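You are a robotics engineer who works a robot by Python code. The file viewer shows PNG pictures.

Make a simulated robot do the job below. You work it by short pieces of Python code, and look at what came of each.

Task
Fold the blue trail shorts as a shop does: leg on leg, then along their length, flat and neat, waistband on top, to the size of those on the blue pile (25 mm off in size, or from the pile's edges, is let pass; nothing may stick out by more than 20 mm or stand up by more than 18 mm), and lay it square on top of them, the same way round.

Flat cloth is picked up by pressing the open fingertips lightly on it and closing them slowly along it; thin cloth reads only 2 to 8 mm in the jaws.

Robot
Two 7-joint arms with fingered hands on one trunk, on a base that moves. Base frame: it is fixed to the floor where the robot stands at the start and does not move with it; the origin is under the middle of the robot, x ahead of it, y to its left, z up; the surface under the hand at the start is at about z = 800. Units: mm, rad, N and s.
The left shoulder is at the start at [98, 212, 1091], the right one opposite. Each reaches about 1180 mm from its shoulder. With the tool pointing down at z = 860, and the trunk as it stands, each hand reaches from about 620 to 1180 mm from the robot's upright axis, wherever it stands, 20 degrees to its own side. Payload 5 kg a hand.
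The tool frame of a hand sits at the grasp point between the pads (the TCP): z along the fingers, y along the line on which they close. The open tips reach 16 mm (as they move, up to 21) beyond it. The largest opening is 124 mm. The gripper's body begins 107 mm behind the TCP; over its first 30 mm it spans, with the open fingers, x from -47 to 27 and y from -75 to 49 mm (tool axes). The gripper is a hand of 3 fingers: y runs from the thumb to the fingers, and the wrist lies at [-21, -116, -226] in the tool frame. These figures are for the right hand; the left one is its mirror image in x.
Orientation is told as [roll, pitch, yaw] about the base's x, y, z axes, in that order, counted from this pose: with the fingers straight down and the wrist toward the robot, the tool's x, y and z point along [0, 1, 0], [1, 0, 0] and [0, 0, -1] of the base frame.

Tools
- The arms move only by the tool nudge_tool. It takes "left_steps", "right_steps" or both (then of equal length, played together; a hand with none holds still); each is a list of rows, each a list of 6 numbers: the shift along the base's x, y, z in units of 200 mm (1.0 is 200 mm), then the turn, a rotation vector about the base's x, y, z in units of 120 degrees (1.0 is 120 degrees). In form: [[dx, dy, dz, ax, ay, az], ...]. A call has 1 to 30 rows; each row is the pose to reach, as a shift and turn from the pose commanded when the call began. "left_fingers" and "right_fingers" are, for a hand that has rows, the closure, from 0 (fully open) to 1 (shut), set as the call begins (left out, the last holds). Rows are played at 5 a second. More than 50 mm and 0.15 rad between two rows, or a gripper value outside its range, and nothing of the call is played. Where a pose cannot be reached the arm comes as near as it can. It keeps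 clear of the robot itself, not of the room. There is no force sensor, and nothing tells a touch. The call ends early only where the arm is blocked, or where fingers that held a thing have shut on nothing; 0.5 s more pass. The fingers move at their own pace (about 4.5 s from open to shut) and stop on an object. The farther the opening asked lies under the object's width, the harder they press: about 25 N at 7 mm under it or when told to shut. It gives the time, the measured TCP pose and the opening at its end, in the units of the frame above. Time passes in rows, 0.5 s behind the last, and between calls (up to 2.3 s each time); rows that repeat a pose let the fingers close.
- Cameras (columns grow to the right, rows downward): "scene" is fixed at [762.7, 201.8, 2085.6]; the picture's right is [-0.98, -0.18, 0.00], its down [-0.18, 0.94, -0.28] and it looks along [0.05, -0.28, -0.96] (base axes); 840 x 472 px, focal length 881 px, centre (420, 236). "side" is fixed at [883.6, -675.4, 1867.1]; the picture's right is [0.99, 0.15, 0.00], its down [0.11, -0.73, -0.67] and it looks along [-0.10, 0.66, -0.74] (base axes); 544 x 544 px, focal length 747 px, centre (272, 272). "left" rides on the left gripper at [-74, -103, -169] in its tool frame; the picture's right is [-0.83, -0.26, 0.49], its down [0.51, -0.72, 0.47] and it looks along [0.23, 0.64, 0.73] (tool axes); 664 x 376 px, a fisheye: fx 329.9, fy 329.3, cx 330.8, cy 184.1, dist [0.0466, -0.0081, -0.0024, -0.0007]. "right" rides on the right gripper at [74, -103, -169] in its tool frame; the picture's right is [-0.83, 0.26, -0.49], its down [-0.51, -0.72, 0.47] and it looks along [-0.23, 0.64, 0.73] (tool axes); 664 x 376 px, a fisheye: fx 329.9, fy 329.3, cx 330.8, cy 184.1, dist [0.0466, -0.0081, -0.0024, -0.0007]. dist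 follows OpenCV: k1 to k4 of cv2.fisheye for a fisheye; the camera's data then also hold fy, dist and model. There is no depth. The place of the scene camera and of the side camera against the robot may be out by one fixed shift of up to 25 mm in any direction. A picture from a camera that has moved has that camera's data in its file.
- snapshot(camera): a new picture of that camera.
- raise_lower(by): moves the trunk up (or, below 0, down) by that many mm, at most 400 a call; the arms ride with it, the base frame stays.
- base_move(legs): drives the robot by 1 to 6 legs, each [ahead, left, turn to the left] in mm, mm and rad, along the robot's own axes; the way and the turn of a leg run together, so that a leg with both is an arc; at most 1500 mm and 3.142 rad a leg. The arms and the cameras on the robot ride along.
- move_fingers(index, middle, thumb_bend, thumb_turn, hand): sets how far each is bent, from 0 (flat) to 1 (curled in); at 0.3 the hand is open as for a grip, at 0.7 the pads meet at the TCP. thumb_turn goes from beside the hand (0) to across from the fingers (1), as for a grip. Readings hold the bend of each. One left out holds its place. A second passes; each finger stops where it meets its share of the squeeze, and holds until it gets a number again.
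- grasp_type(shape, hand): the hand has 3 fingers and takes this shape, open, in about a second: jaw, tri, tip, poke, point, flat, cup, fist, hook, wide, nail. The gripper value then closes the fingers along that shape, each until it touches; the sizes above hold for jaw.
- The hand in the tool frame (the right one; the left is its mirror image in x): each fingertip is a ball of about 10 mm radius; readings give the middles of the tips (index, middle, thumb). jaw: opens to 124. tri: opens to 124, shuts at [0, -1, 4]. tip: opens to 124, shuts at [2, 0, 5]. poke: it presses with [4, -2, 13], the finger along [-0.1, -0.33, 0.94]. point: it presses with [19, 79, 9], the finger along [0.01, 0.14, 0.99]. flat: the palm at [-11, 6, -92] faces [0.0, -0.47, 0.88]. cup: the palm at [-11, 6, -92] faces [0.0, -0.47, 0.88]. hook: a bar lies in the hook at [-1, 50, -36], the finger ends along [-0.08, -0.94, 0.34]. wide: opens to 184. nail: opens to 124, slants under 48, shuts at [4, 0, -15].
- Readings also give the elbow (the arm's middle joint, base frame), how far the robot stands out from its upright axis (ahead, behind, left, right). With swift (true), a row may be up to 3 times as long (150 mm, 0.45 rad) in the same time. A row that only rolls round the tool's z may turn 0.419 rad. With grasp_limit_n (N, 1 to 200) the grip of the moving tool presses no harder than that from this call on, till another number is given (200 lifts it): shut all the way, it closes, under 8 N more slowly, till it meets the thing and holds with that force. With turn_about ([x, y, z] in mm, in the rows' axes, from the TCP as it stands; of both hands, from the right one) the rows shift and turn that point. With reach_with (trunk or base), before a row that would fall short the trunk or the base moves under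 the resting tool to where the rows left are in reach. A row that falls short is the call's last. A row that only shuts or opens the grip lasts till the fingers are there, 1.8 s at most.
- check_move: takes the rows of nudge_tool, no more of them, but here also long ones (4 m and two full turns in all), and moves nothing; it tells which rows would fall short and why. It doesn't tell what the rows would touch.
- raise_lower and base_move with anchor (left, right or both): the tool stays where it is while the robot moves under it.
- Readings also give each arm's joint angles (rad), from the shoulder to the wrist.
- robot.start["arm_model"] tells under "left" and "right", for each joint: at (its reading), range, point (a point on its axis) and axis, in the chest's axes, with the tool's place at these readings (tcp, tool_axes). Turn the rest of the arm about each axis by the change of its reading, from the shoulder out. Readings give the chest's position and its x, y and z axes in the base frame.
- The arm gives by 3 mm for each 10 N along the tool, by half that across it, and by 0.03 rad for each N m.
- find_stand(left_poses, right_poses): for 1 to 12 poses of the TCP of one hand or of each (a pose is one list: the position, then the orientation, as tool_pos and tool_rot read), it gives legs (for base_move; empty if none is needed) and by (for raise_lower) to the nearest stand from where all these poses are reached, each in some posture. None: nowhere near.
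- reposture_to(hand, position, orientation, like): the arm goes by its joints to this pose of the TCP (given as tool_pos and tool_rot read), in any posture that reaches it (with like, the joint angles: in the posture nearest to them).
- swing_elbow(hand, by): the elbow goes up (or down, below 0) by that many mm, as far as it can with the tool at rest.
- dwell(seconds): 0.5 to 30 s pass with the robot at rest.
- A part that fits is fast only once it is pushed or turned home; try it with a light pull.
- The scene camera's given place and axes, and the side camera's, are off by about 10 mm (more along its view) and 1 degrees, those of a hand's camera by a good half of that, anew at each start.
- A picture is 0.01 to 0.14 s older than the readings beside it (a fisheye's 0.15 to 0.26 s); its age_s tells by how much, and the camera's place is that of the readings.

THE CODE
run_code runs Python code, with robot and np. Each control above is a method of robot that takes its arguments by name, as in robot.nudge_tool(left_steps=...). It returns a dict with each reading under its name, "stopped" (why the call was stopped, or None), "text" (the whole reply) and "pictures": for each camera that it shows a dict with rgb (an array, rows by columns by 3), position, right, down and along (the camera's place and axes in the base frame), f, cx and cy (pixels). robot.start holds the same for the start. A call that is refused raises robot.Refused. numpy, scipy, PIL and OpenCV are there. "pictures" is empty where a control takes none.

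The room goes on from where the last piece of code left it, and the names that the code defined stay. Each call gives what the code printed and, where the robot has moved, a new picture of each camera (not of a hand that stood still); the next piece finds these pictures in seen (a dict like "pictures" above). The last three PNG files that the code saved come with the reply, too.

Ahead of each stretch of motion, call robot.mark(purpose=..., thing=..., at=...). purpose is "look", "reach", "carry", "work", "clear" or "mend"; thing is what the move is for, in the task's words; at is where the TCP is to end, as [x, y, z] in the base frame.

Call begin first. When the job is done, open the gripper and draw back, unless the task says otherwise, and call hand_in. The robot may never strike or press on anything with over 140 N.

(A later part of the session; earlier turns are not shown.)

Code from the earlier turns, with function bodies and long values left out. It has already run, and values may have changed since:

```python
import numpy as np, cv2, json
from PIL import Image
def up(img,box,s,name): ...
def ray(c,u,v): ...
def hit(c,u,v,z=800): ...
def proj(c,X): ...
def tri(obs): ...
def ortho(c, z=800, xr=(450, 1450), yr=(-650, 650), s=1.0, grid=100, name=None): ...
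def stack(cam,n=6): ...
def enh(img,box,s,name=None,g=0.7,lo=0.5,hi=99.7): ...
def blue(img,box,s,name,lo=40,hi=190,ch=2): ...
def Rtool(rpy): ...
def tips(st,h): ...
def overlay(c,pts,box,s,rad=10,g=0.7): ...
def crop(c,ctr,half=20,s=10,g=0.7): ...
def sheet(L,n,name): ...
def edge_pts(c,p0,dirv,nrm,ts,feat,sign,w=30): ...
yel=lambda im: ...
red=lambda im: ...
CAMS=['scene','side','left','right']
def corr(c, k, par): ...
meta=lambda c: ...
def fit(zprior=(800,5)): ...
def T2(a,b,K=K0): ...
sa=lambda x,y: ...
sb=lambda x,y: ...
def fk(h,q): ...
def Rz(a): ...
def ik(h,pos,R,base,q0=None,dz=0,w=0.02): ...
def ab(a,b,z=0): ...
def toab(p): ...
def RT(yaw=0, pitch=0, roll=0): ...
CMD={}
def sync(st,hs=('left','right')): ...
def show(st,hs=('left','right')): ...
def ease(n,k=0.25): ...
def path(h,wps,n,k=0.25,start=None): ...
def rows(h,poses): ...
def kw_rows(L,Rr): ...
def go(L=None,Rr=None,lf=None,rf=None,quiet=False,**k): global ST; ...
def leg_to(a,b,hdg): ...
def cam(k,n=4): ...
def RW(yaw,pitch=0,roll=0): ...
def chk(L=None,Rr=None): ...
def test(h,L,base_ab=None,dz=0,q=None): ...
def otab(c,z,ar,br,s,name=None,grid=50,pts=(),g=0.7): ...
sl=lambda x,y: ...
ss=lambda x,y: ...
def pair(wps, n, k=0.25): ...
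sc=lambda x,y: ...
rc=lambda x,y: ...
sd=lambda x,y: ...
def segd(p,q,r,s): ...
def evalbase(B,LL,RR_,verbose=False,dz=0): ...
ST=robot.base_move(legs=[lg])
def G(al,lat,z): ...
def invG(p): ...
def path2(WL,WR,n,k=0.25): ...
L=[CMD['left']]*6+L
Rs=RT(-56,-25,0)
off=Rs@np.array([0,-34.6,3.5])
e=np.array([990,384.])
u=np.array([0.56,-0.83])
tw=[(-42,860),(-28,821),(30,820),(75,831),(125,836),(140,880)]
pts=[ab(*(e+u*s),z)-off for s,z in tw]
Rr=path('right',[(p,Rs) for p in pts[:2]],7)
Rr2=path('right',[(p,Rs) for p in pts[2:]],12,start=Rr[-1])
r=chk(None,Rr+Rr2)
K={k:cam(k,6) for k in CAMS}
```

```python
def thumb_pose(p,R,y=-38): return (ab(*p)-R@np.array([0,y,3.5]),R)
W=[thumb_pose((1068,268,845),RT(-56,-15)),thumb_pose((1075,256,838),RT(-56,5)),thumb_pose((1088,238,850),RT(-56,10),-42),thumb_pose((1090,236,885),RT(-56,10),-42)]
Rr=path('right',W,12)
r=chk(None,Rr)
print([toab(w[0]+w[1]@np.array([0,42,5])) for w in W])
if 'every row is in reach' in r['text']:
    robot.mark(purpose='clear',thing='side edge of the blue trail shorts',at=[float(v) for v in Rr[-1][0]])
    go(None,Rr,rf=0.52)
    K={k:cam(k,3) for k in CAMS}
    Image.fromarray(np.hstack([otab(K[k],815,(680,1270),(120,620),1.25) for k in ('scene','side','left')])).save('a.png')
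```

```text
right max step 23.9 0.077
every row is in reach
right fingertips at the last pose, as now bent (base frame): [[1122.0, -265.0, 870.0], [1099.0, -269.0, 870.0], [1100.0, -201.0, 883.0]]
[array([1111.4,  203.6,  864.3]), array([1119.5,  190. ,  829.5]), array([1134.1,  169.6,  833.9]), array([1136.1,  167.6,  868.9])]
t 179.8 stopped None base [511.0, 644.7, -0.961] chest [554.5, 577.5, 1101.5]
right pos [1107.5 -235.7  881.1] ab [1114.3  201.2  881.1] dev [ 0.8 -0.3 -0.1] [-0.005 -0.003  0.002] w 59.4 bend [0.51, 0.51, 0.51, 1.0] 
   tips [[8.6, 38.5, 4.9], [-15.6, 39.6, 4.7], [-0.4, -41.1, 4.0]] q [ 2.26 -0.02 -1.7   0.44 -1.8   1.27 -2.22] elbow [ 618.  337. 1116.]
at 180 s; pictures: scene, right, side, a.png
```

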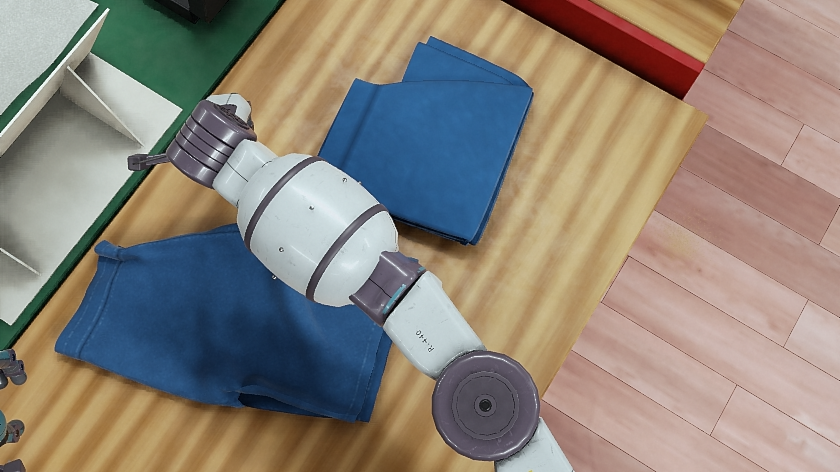

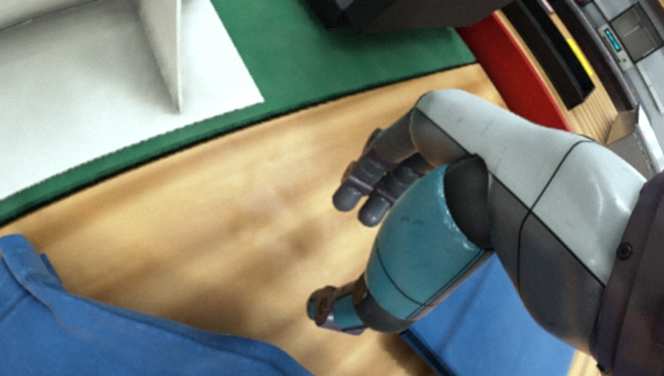

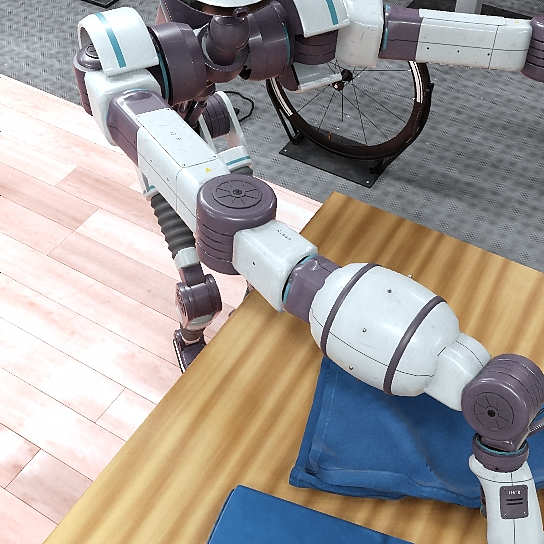

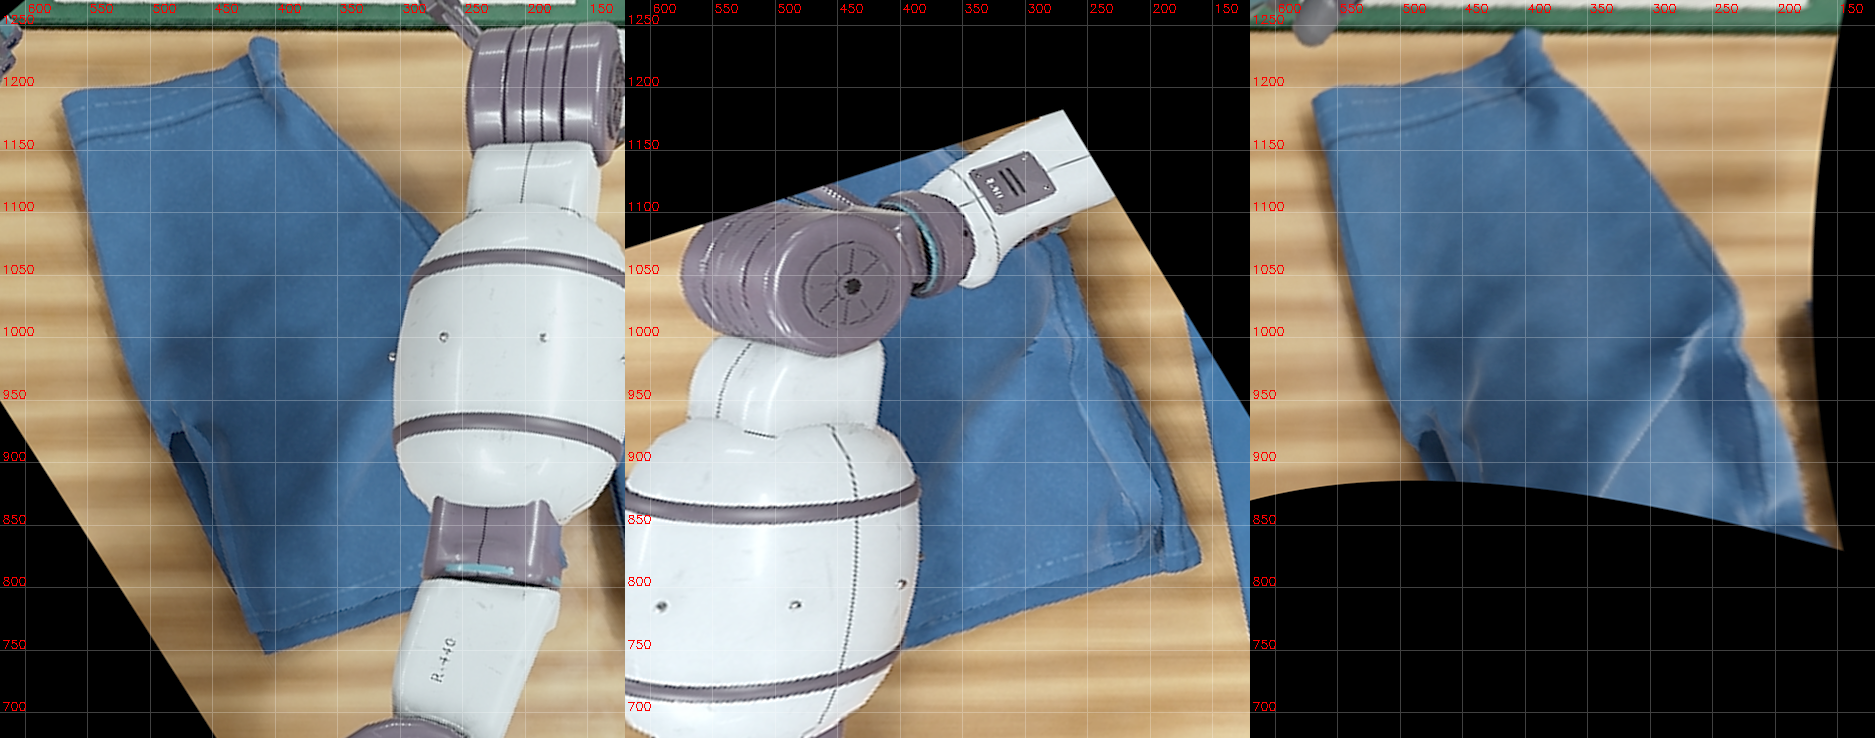

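```python
Rr=path('right',[(ab(1050,205,950),RT(-50,0)),(ab(690,260,990),RT(-30,0))],14)
r=chk(None,Rr)
robot.mark(purpose='clear',thing='blue trail shorts',at=[float(v) for v in Rr[-1][0]])
go(None,Rr)
K={k:cam(k,8) for k in CAMS}
Image.fromarray(np.hstack([otab(K[k],815,(700,1270),(130,610),1.9) for k in ('scene','side')])).save('a.png')
Image.fromarray(np.hstack([otab(K[k],815,(700,1270),(130,610),1.9) for k in ('left','right')])).save('b.png')
enh(K['side']['rgb'],(275,330,544,520),5,'c.png',g=0.55);
```

```text
right max step 47.0 0.075
every row is in reach
right fingertips at the last pose, as now bent (base frame): [[768.0, -46.0, 985.0], [750.0, -61.0, 985.0], [712.0, 12.0, 986.0]]
t 183.1 stopped None base [511.0, 644.7, -0.961] chest [554.3, 577.7, 1101.8]
right pos [737.5 -20.2 989.4] ab [690.2 260.6 989.4] dev [ 0.4  0.4 -0.6] [-0.002 -0.001 -0.004] w 59.4 bend [0.51, 0.51, 0.51, 1.0] 
   tips [[8.6, 38.5, 4.9], [-15.6, 39.6, 4.7], [-0.4, -41.1, 4.0]] q [ 2.6   1.04 -1.73  2.21 -1.89  1.33 -1.97] elbow [ 191.   89. 1190.]
at 183 s; pictures: scene, right, side, a.png, b.png, c.png
```

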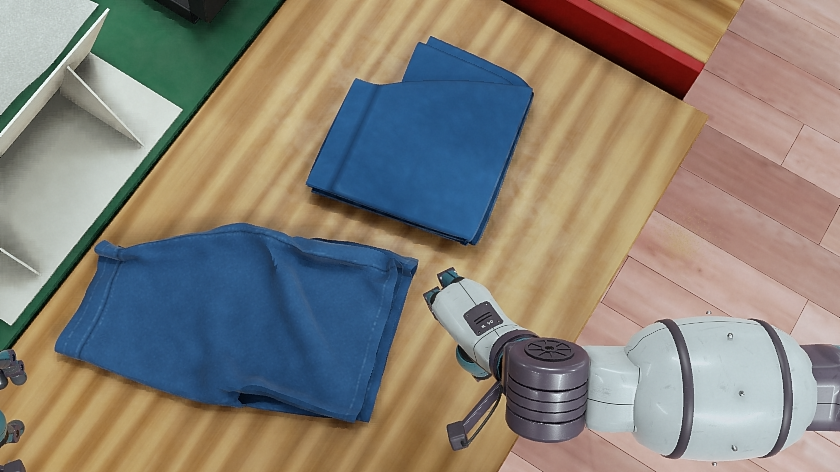

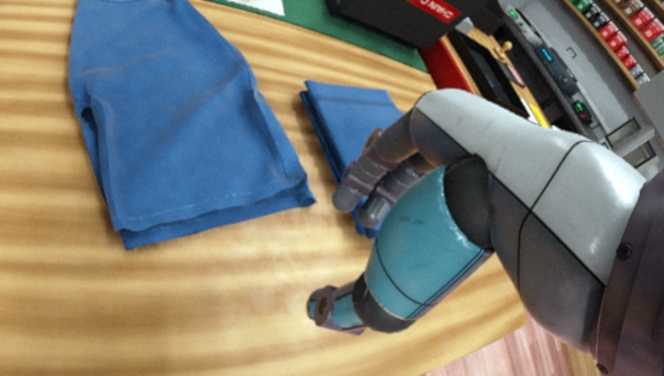

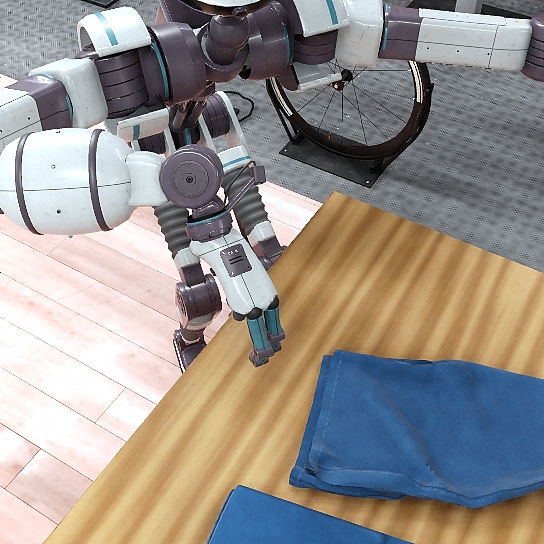

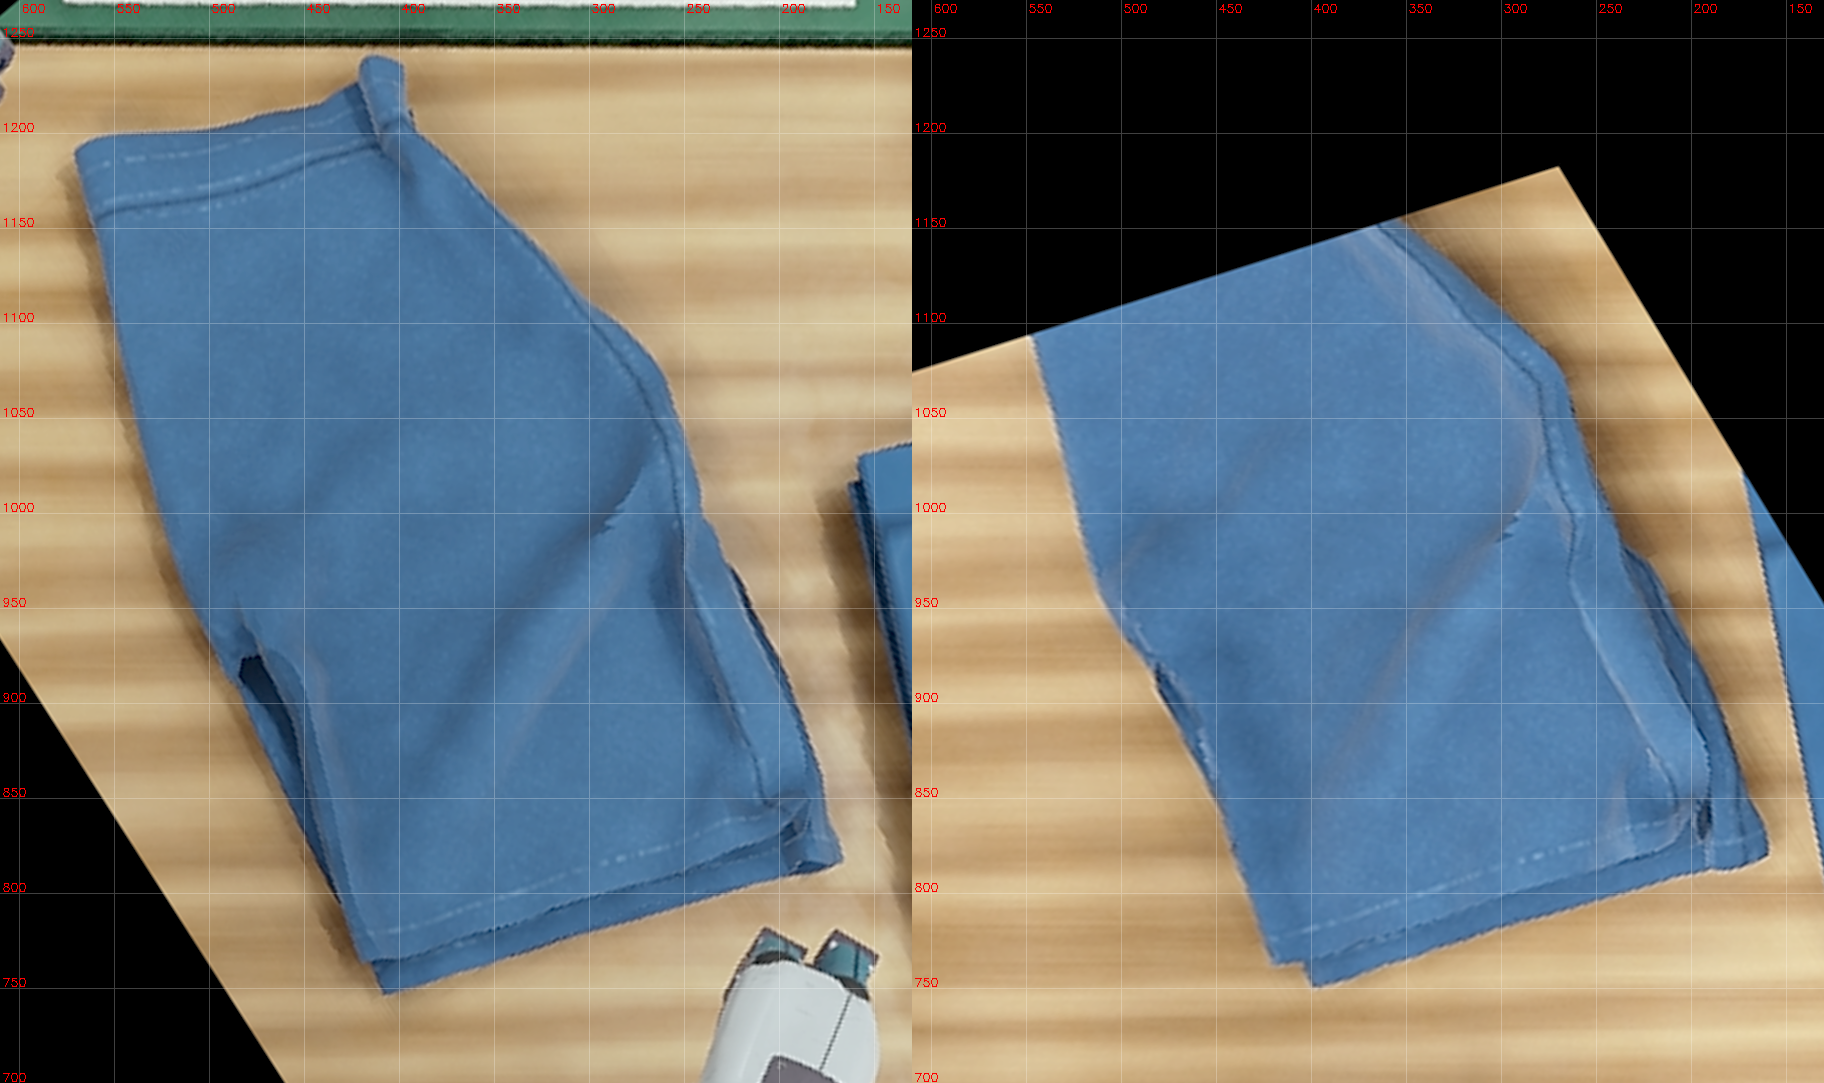

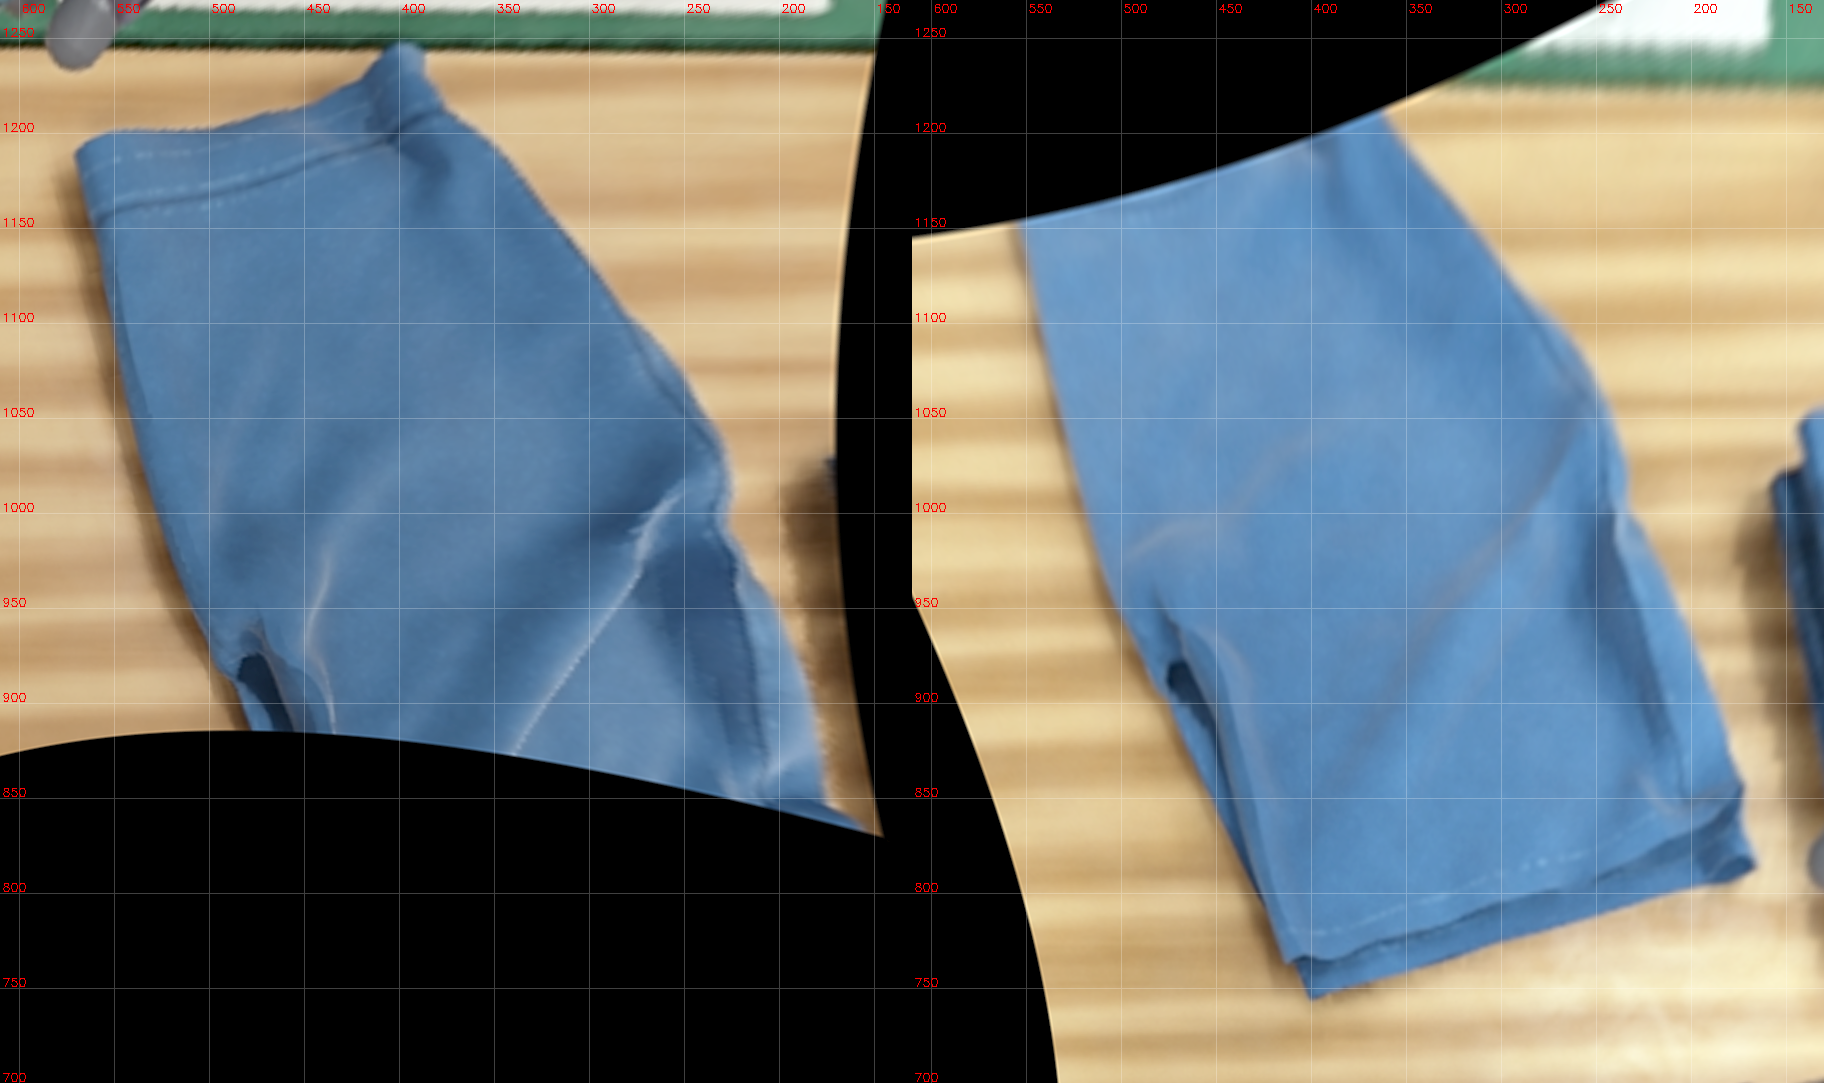

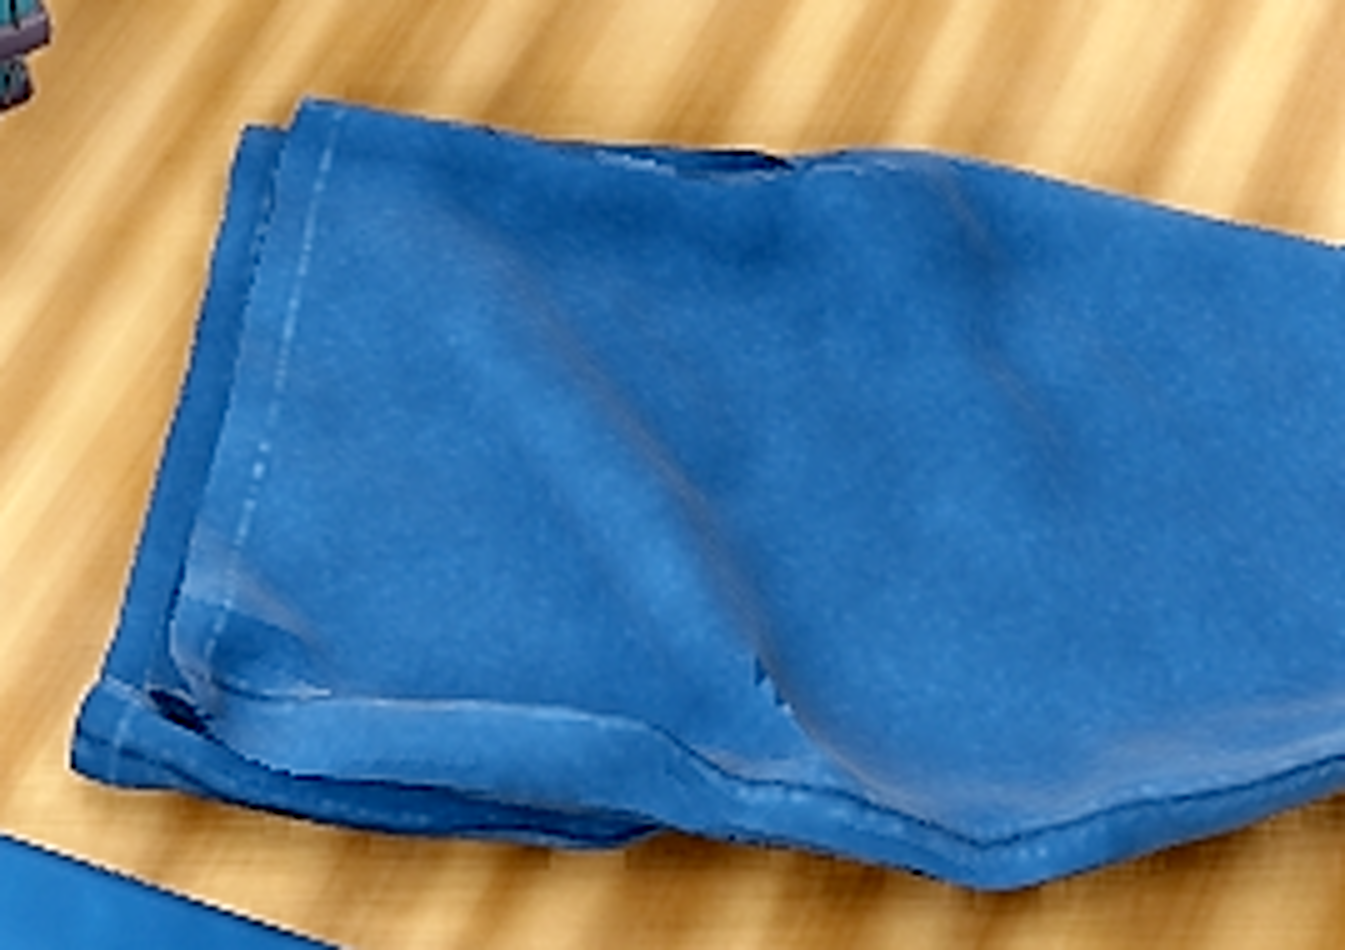

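```python
cs=cam('scene',4); cd=cam('side',4)
otab(cs,808,(600,1300),(-250,800),1.1,'s1.png')
otab(cd,808,(600,1300),(-250,800),1.1,'s2.png')
print(ST['text'])
```

```text
t: 183.1
left_tool_pos: [1289.1, 164.8, 959.2]
left_tool_rot: [-0.002, 0.002, -1.174]
left_gripper_width: 40.6
left_shape: jaw
left_bend: [0.56, 0.57, 0.57, 1.0]
left_fingertips: [[-9.4, 30.4, 4.8], [15.6, 30.6, 5.7], [0.3, -32.5, 3.5]]
left_joint angles: [2.091, 1.073, -1.225, 1.667, 1.312, -1.223, 0.38]
left_elbow: [1216.0, 705.8, 1074.0]
right_tool_pos: [737.5, -20.2, 989.4]
right_tool_rot: [0.0, -0.002, -0.916]
right_gripper_width: 59.4
right_shape: jaw
right_bend: [0.51, 0.51, 0.51, 1.0]
right_fingertips: [[8.6, 38.5, 4.9], [-15.6, 39.6, 4.7], [-0.4, -41.1, 4.0]]
right_joint angles: [2.595, 1.044, -1.728, 2.206, -1.89, 1.326, -1.97]
right_elbow: [210.2, 10.0, 1189.9]
right joints allow a turn about the tool's z of: [5.236, -0.698]
trunk travel left (down, up): [-279.0, 284.0]
robot x, y, heading: [511.0, 644.7, -0.961]
stands out: [920.0, 300.0, 700.0, 690.0]
chest position: [554.3, 577.7, 1101.8]
chest axes: [[0.4637, -0.6633, -0.5873], [0.8196, 0.573, -0.0001], [0.3366, -0.4813, 0.8094]]
at 183 s; pictures: s1.png, s2.png
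```

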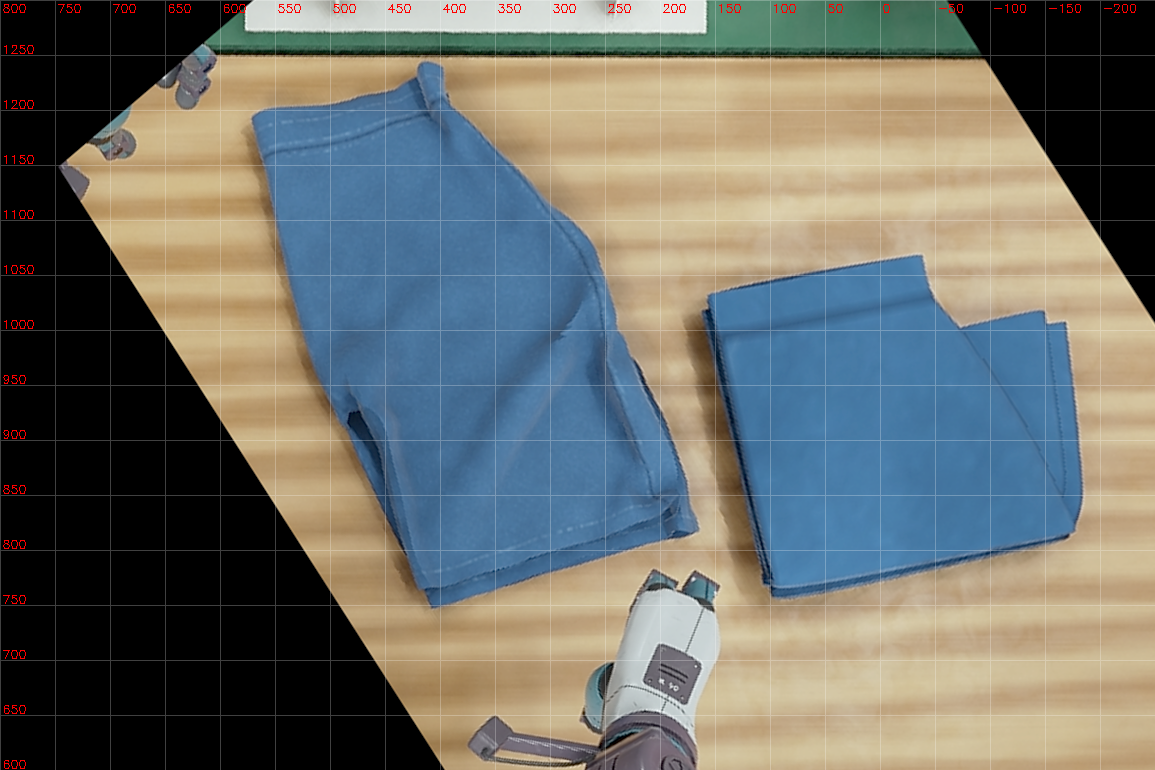

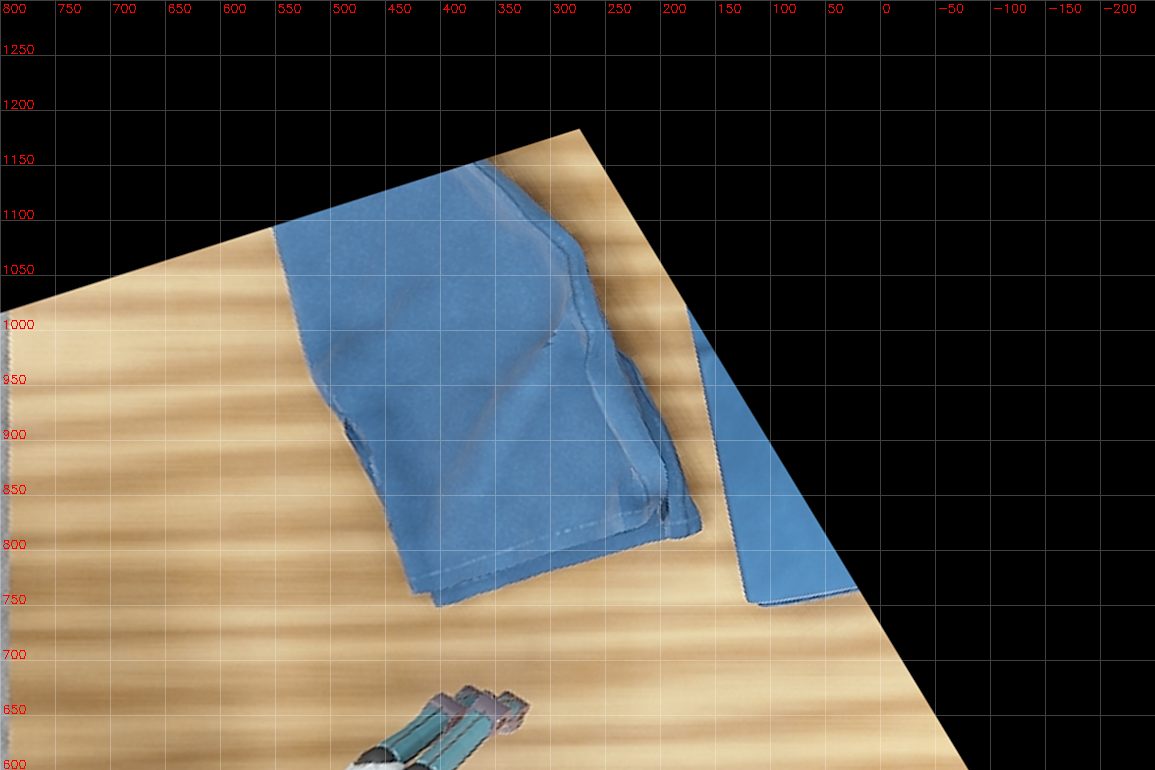

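```python
cl=cam('left',4); cr=cam('right',4)
a1=enh(cl['rgb'],(0,0,664,376),1.8); a2=enh(cr['rgb'],(0,0,664,376),1.8)
Image.fromarray(np.vstack([a1,a2])).save('h.png')
Image.fromarray(cv2.resize(cs['rgb'],None,fx=1.6,fy=1.6,interpolation=cv2.INTER_CUBIC)).save('sc.png')
Image.fromarray(cv2.resize(cd['rgb'],None,fx=1.8,fy=1.8,interpolation=cv2.INTER_CUBIC)).save('sd.png')
```

```text
at 183 s; pictures: h.png, sc.png, sd.png
```

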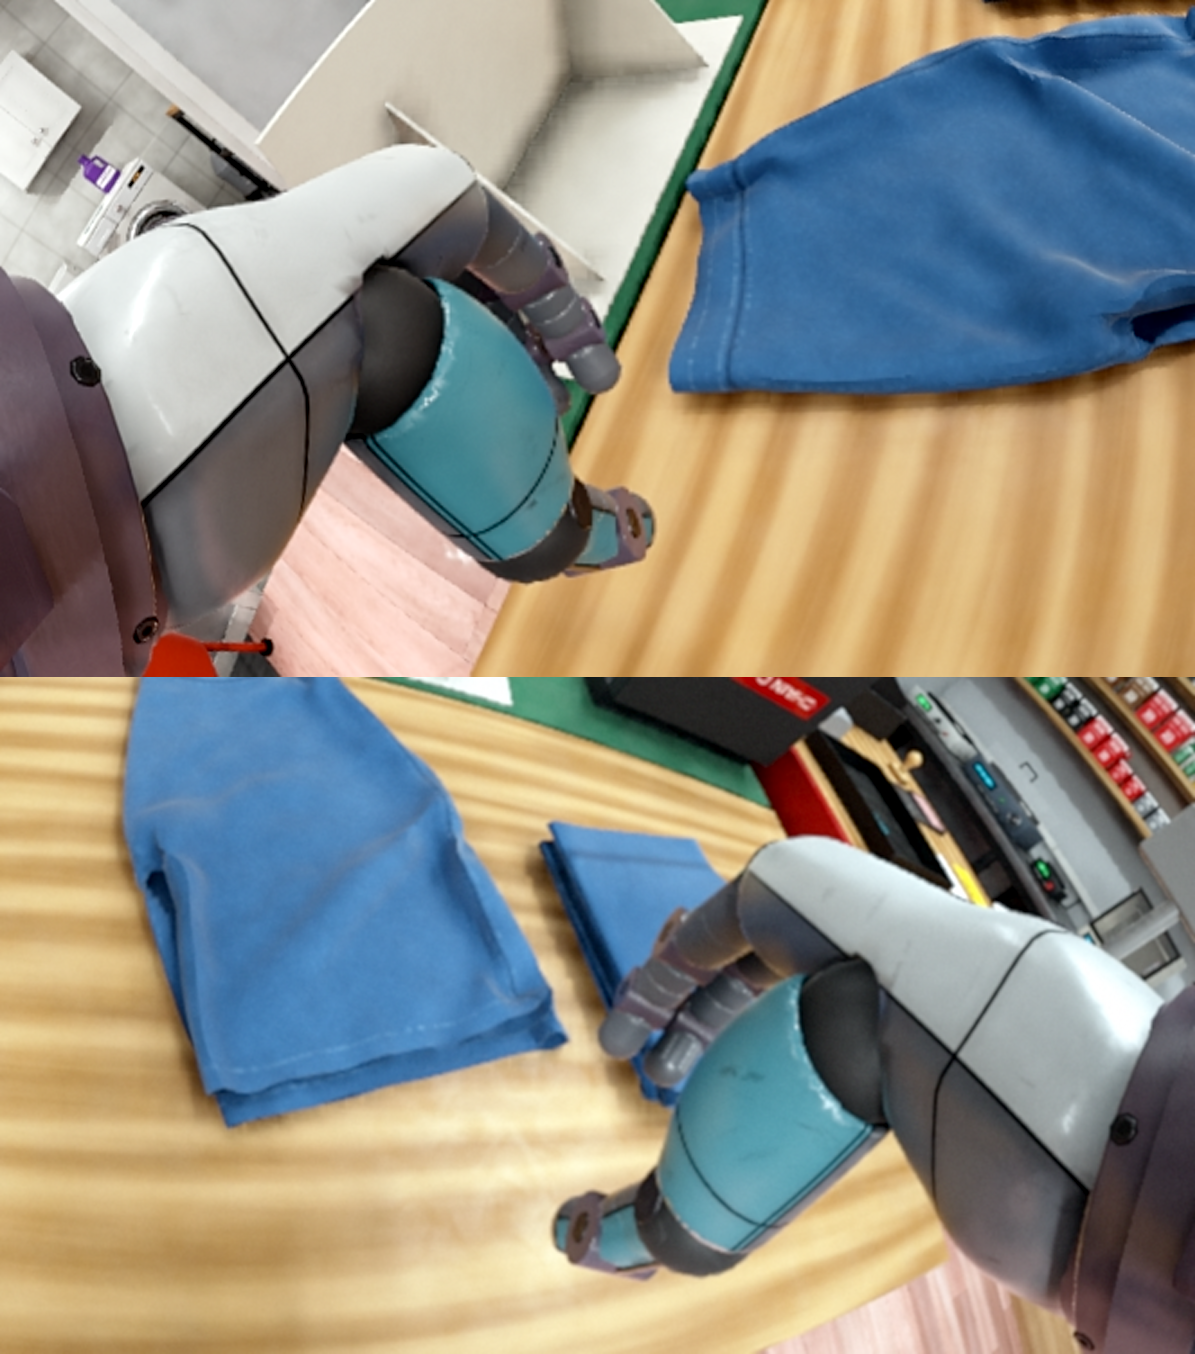

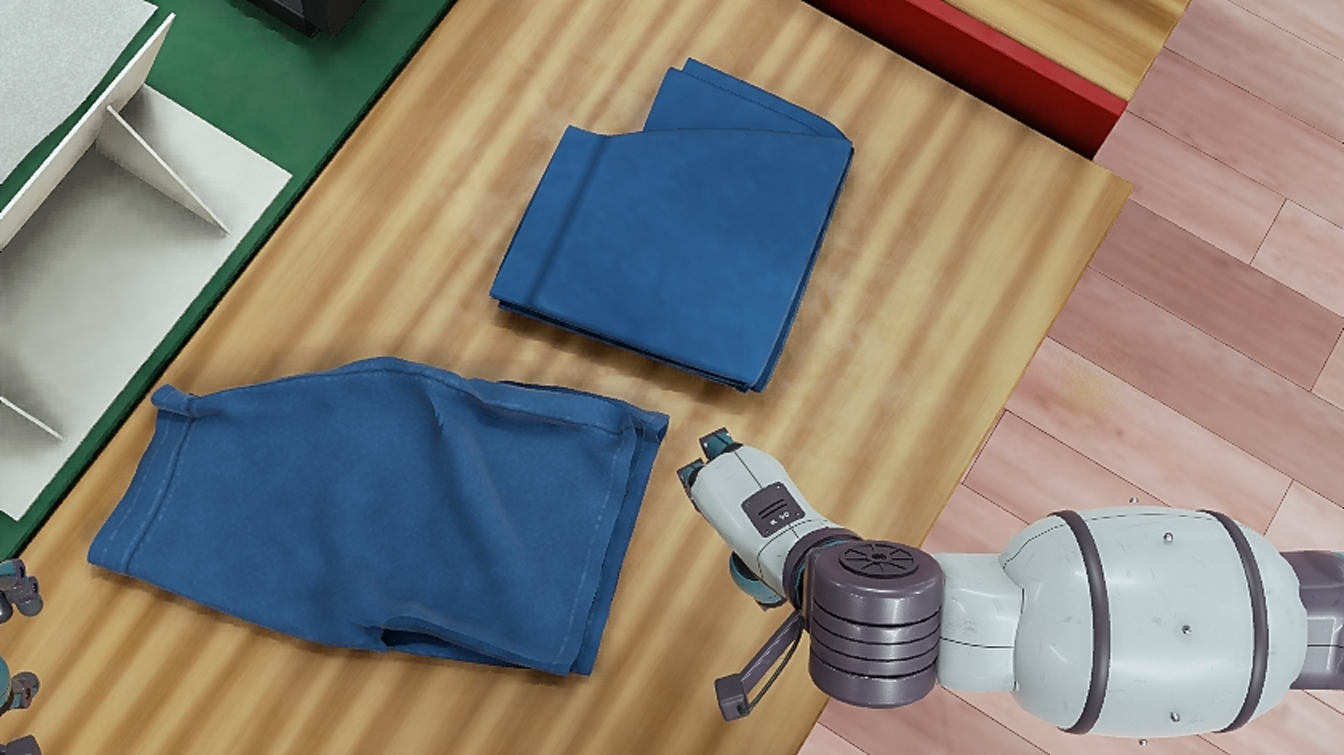

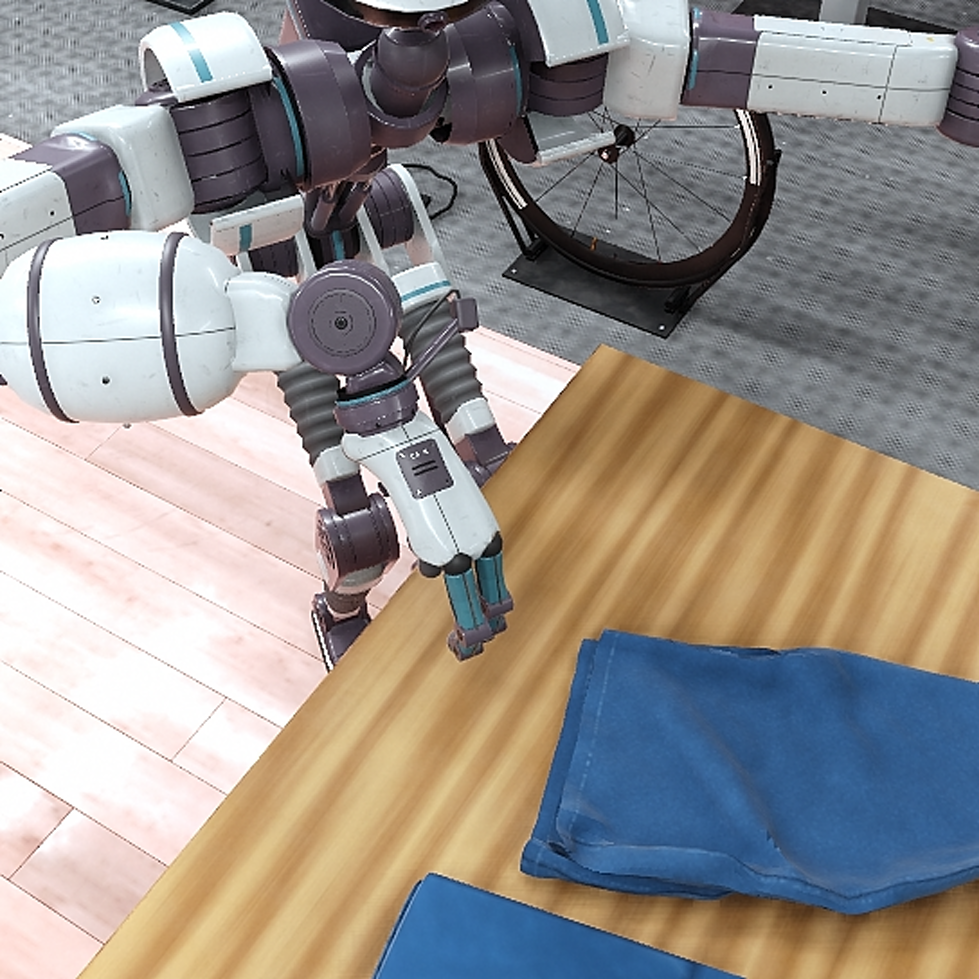

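```python
cs=cam('scene',12); cl=cam('left',12); cd=cam('side',12); cr=cam('right',12)
A=enh(cs['rgb'],(80,225,160,305),9,g=0.6)
B=enh(cl['rgb'],(365,65,445,145),9,g=0.6)
Image.fromarray(np.hstack([A,B])).save('c.png')
A=enh(cs['rgb'],(190,205,430,305),5.5,g=0.6)
B=enh(cd['rgb'],(284,430,524,530),5.5,g=0.6)
Image.fromarray(np.vstack([A,B])).save('d.png')
enh(cr['rgb'],(55,0,335,260),4.5,'e.png',g=0.8)
```

```text
at 183 s; pictures: c.png, d.png, e.png
```

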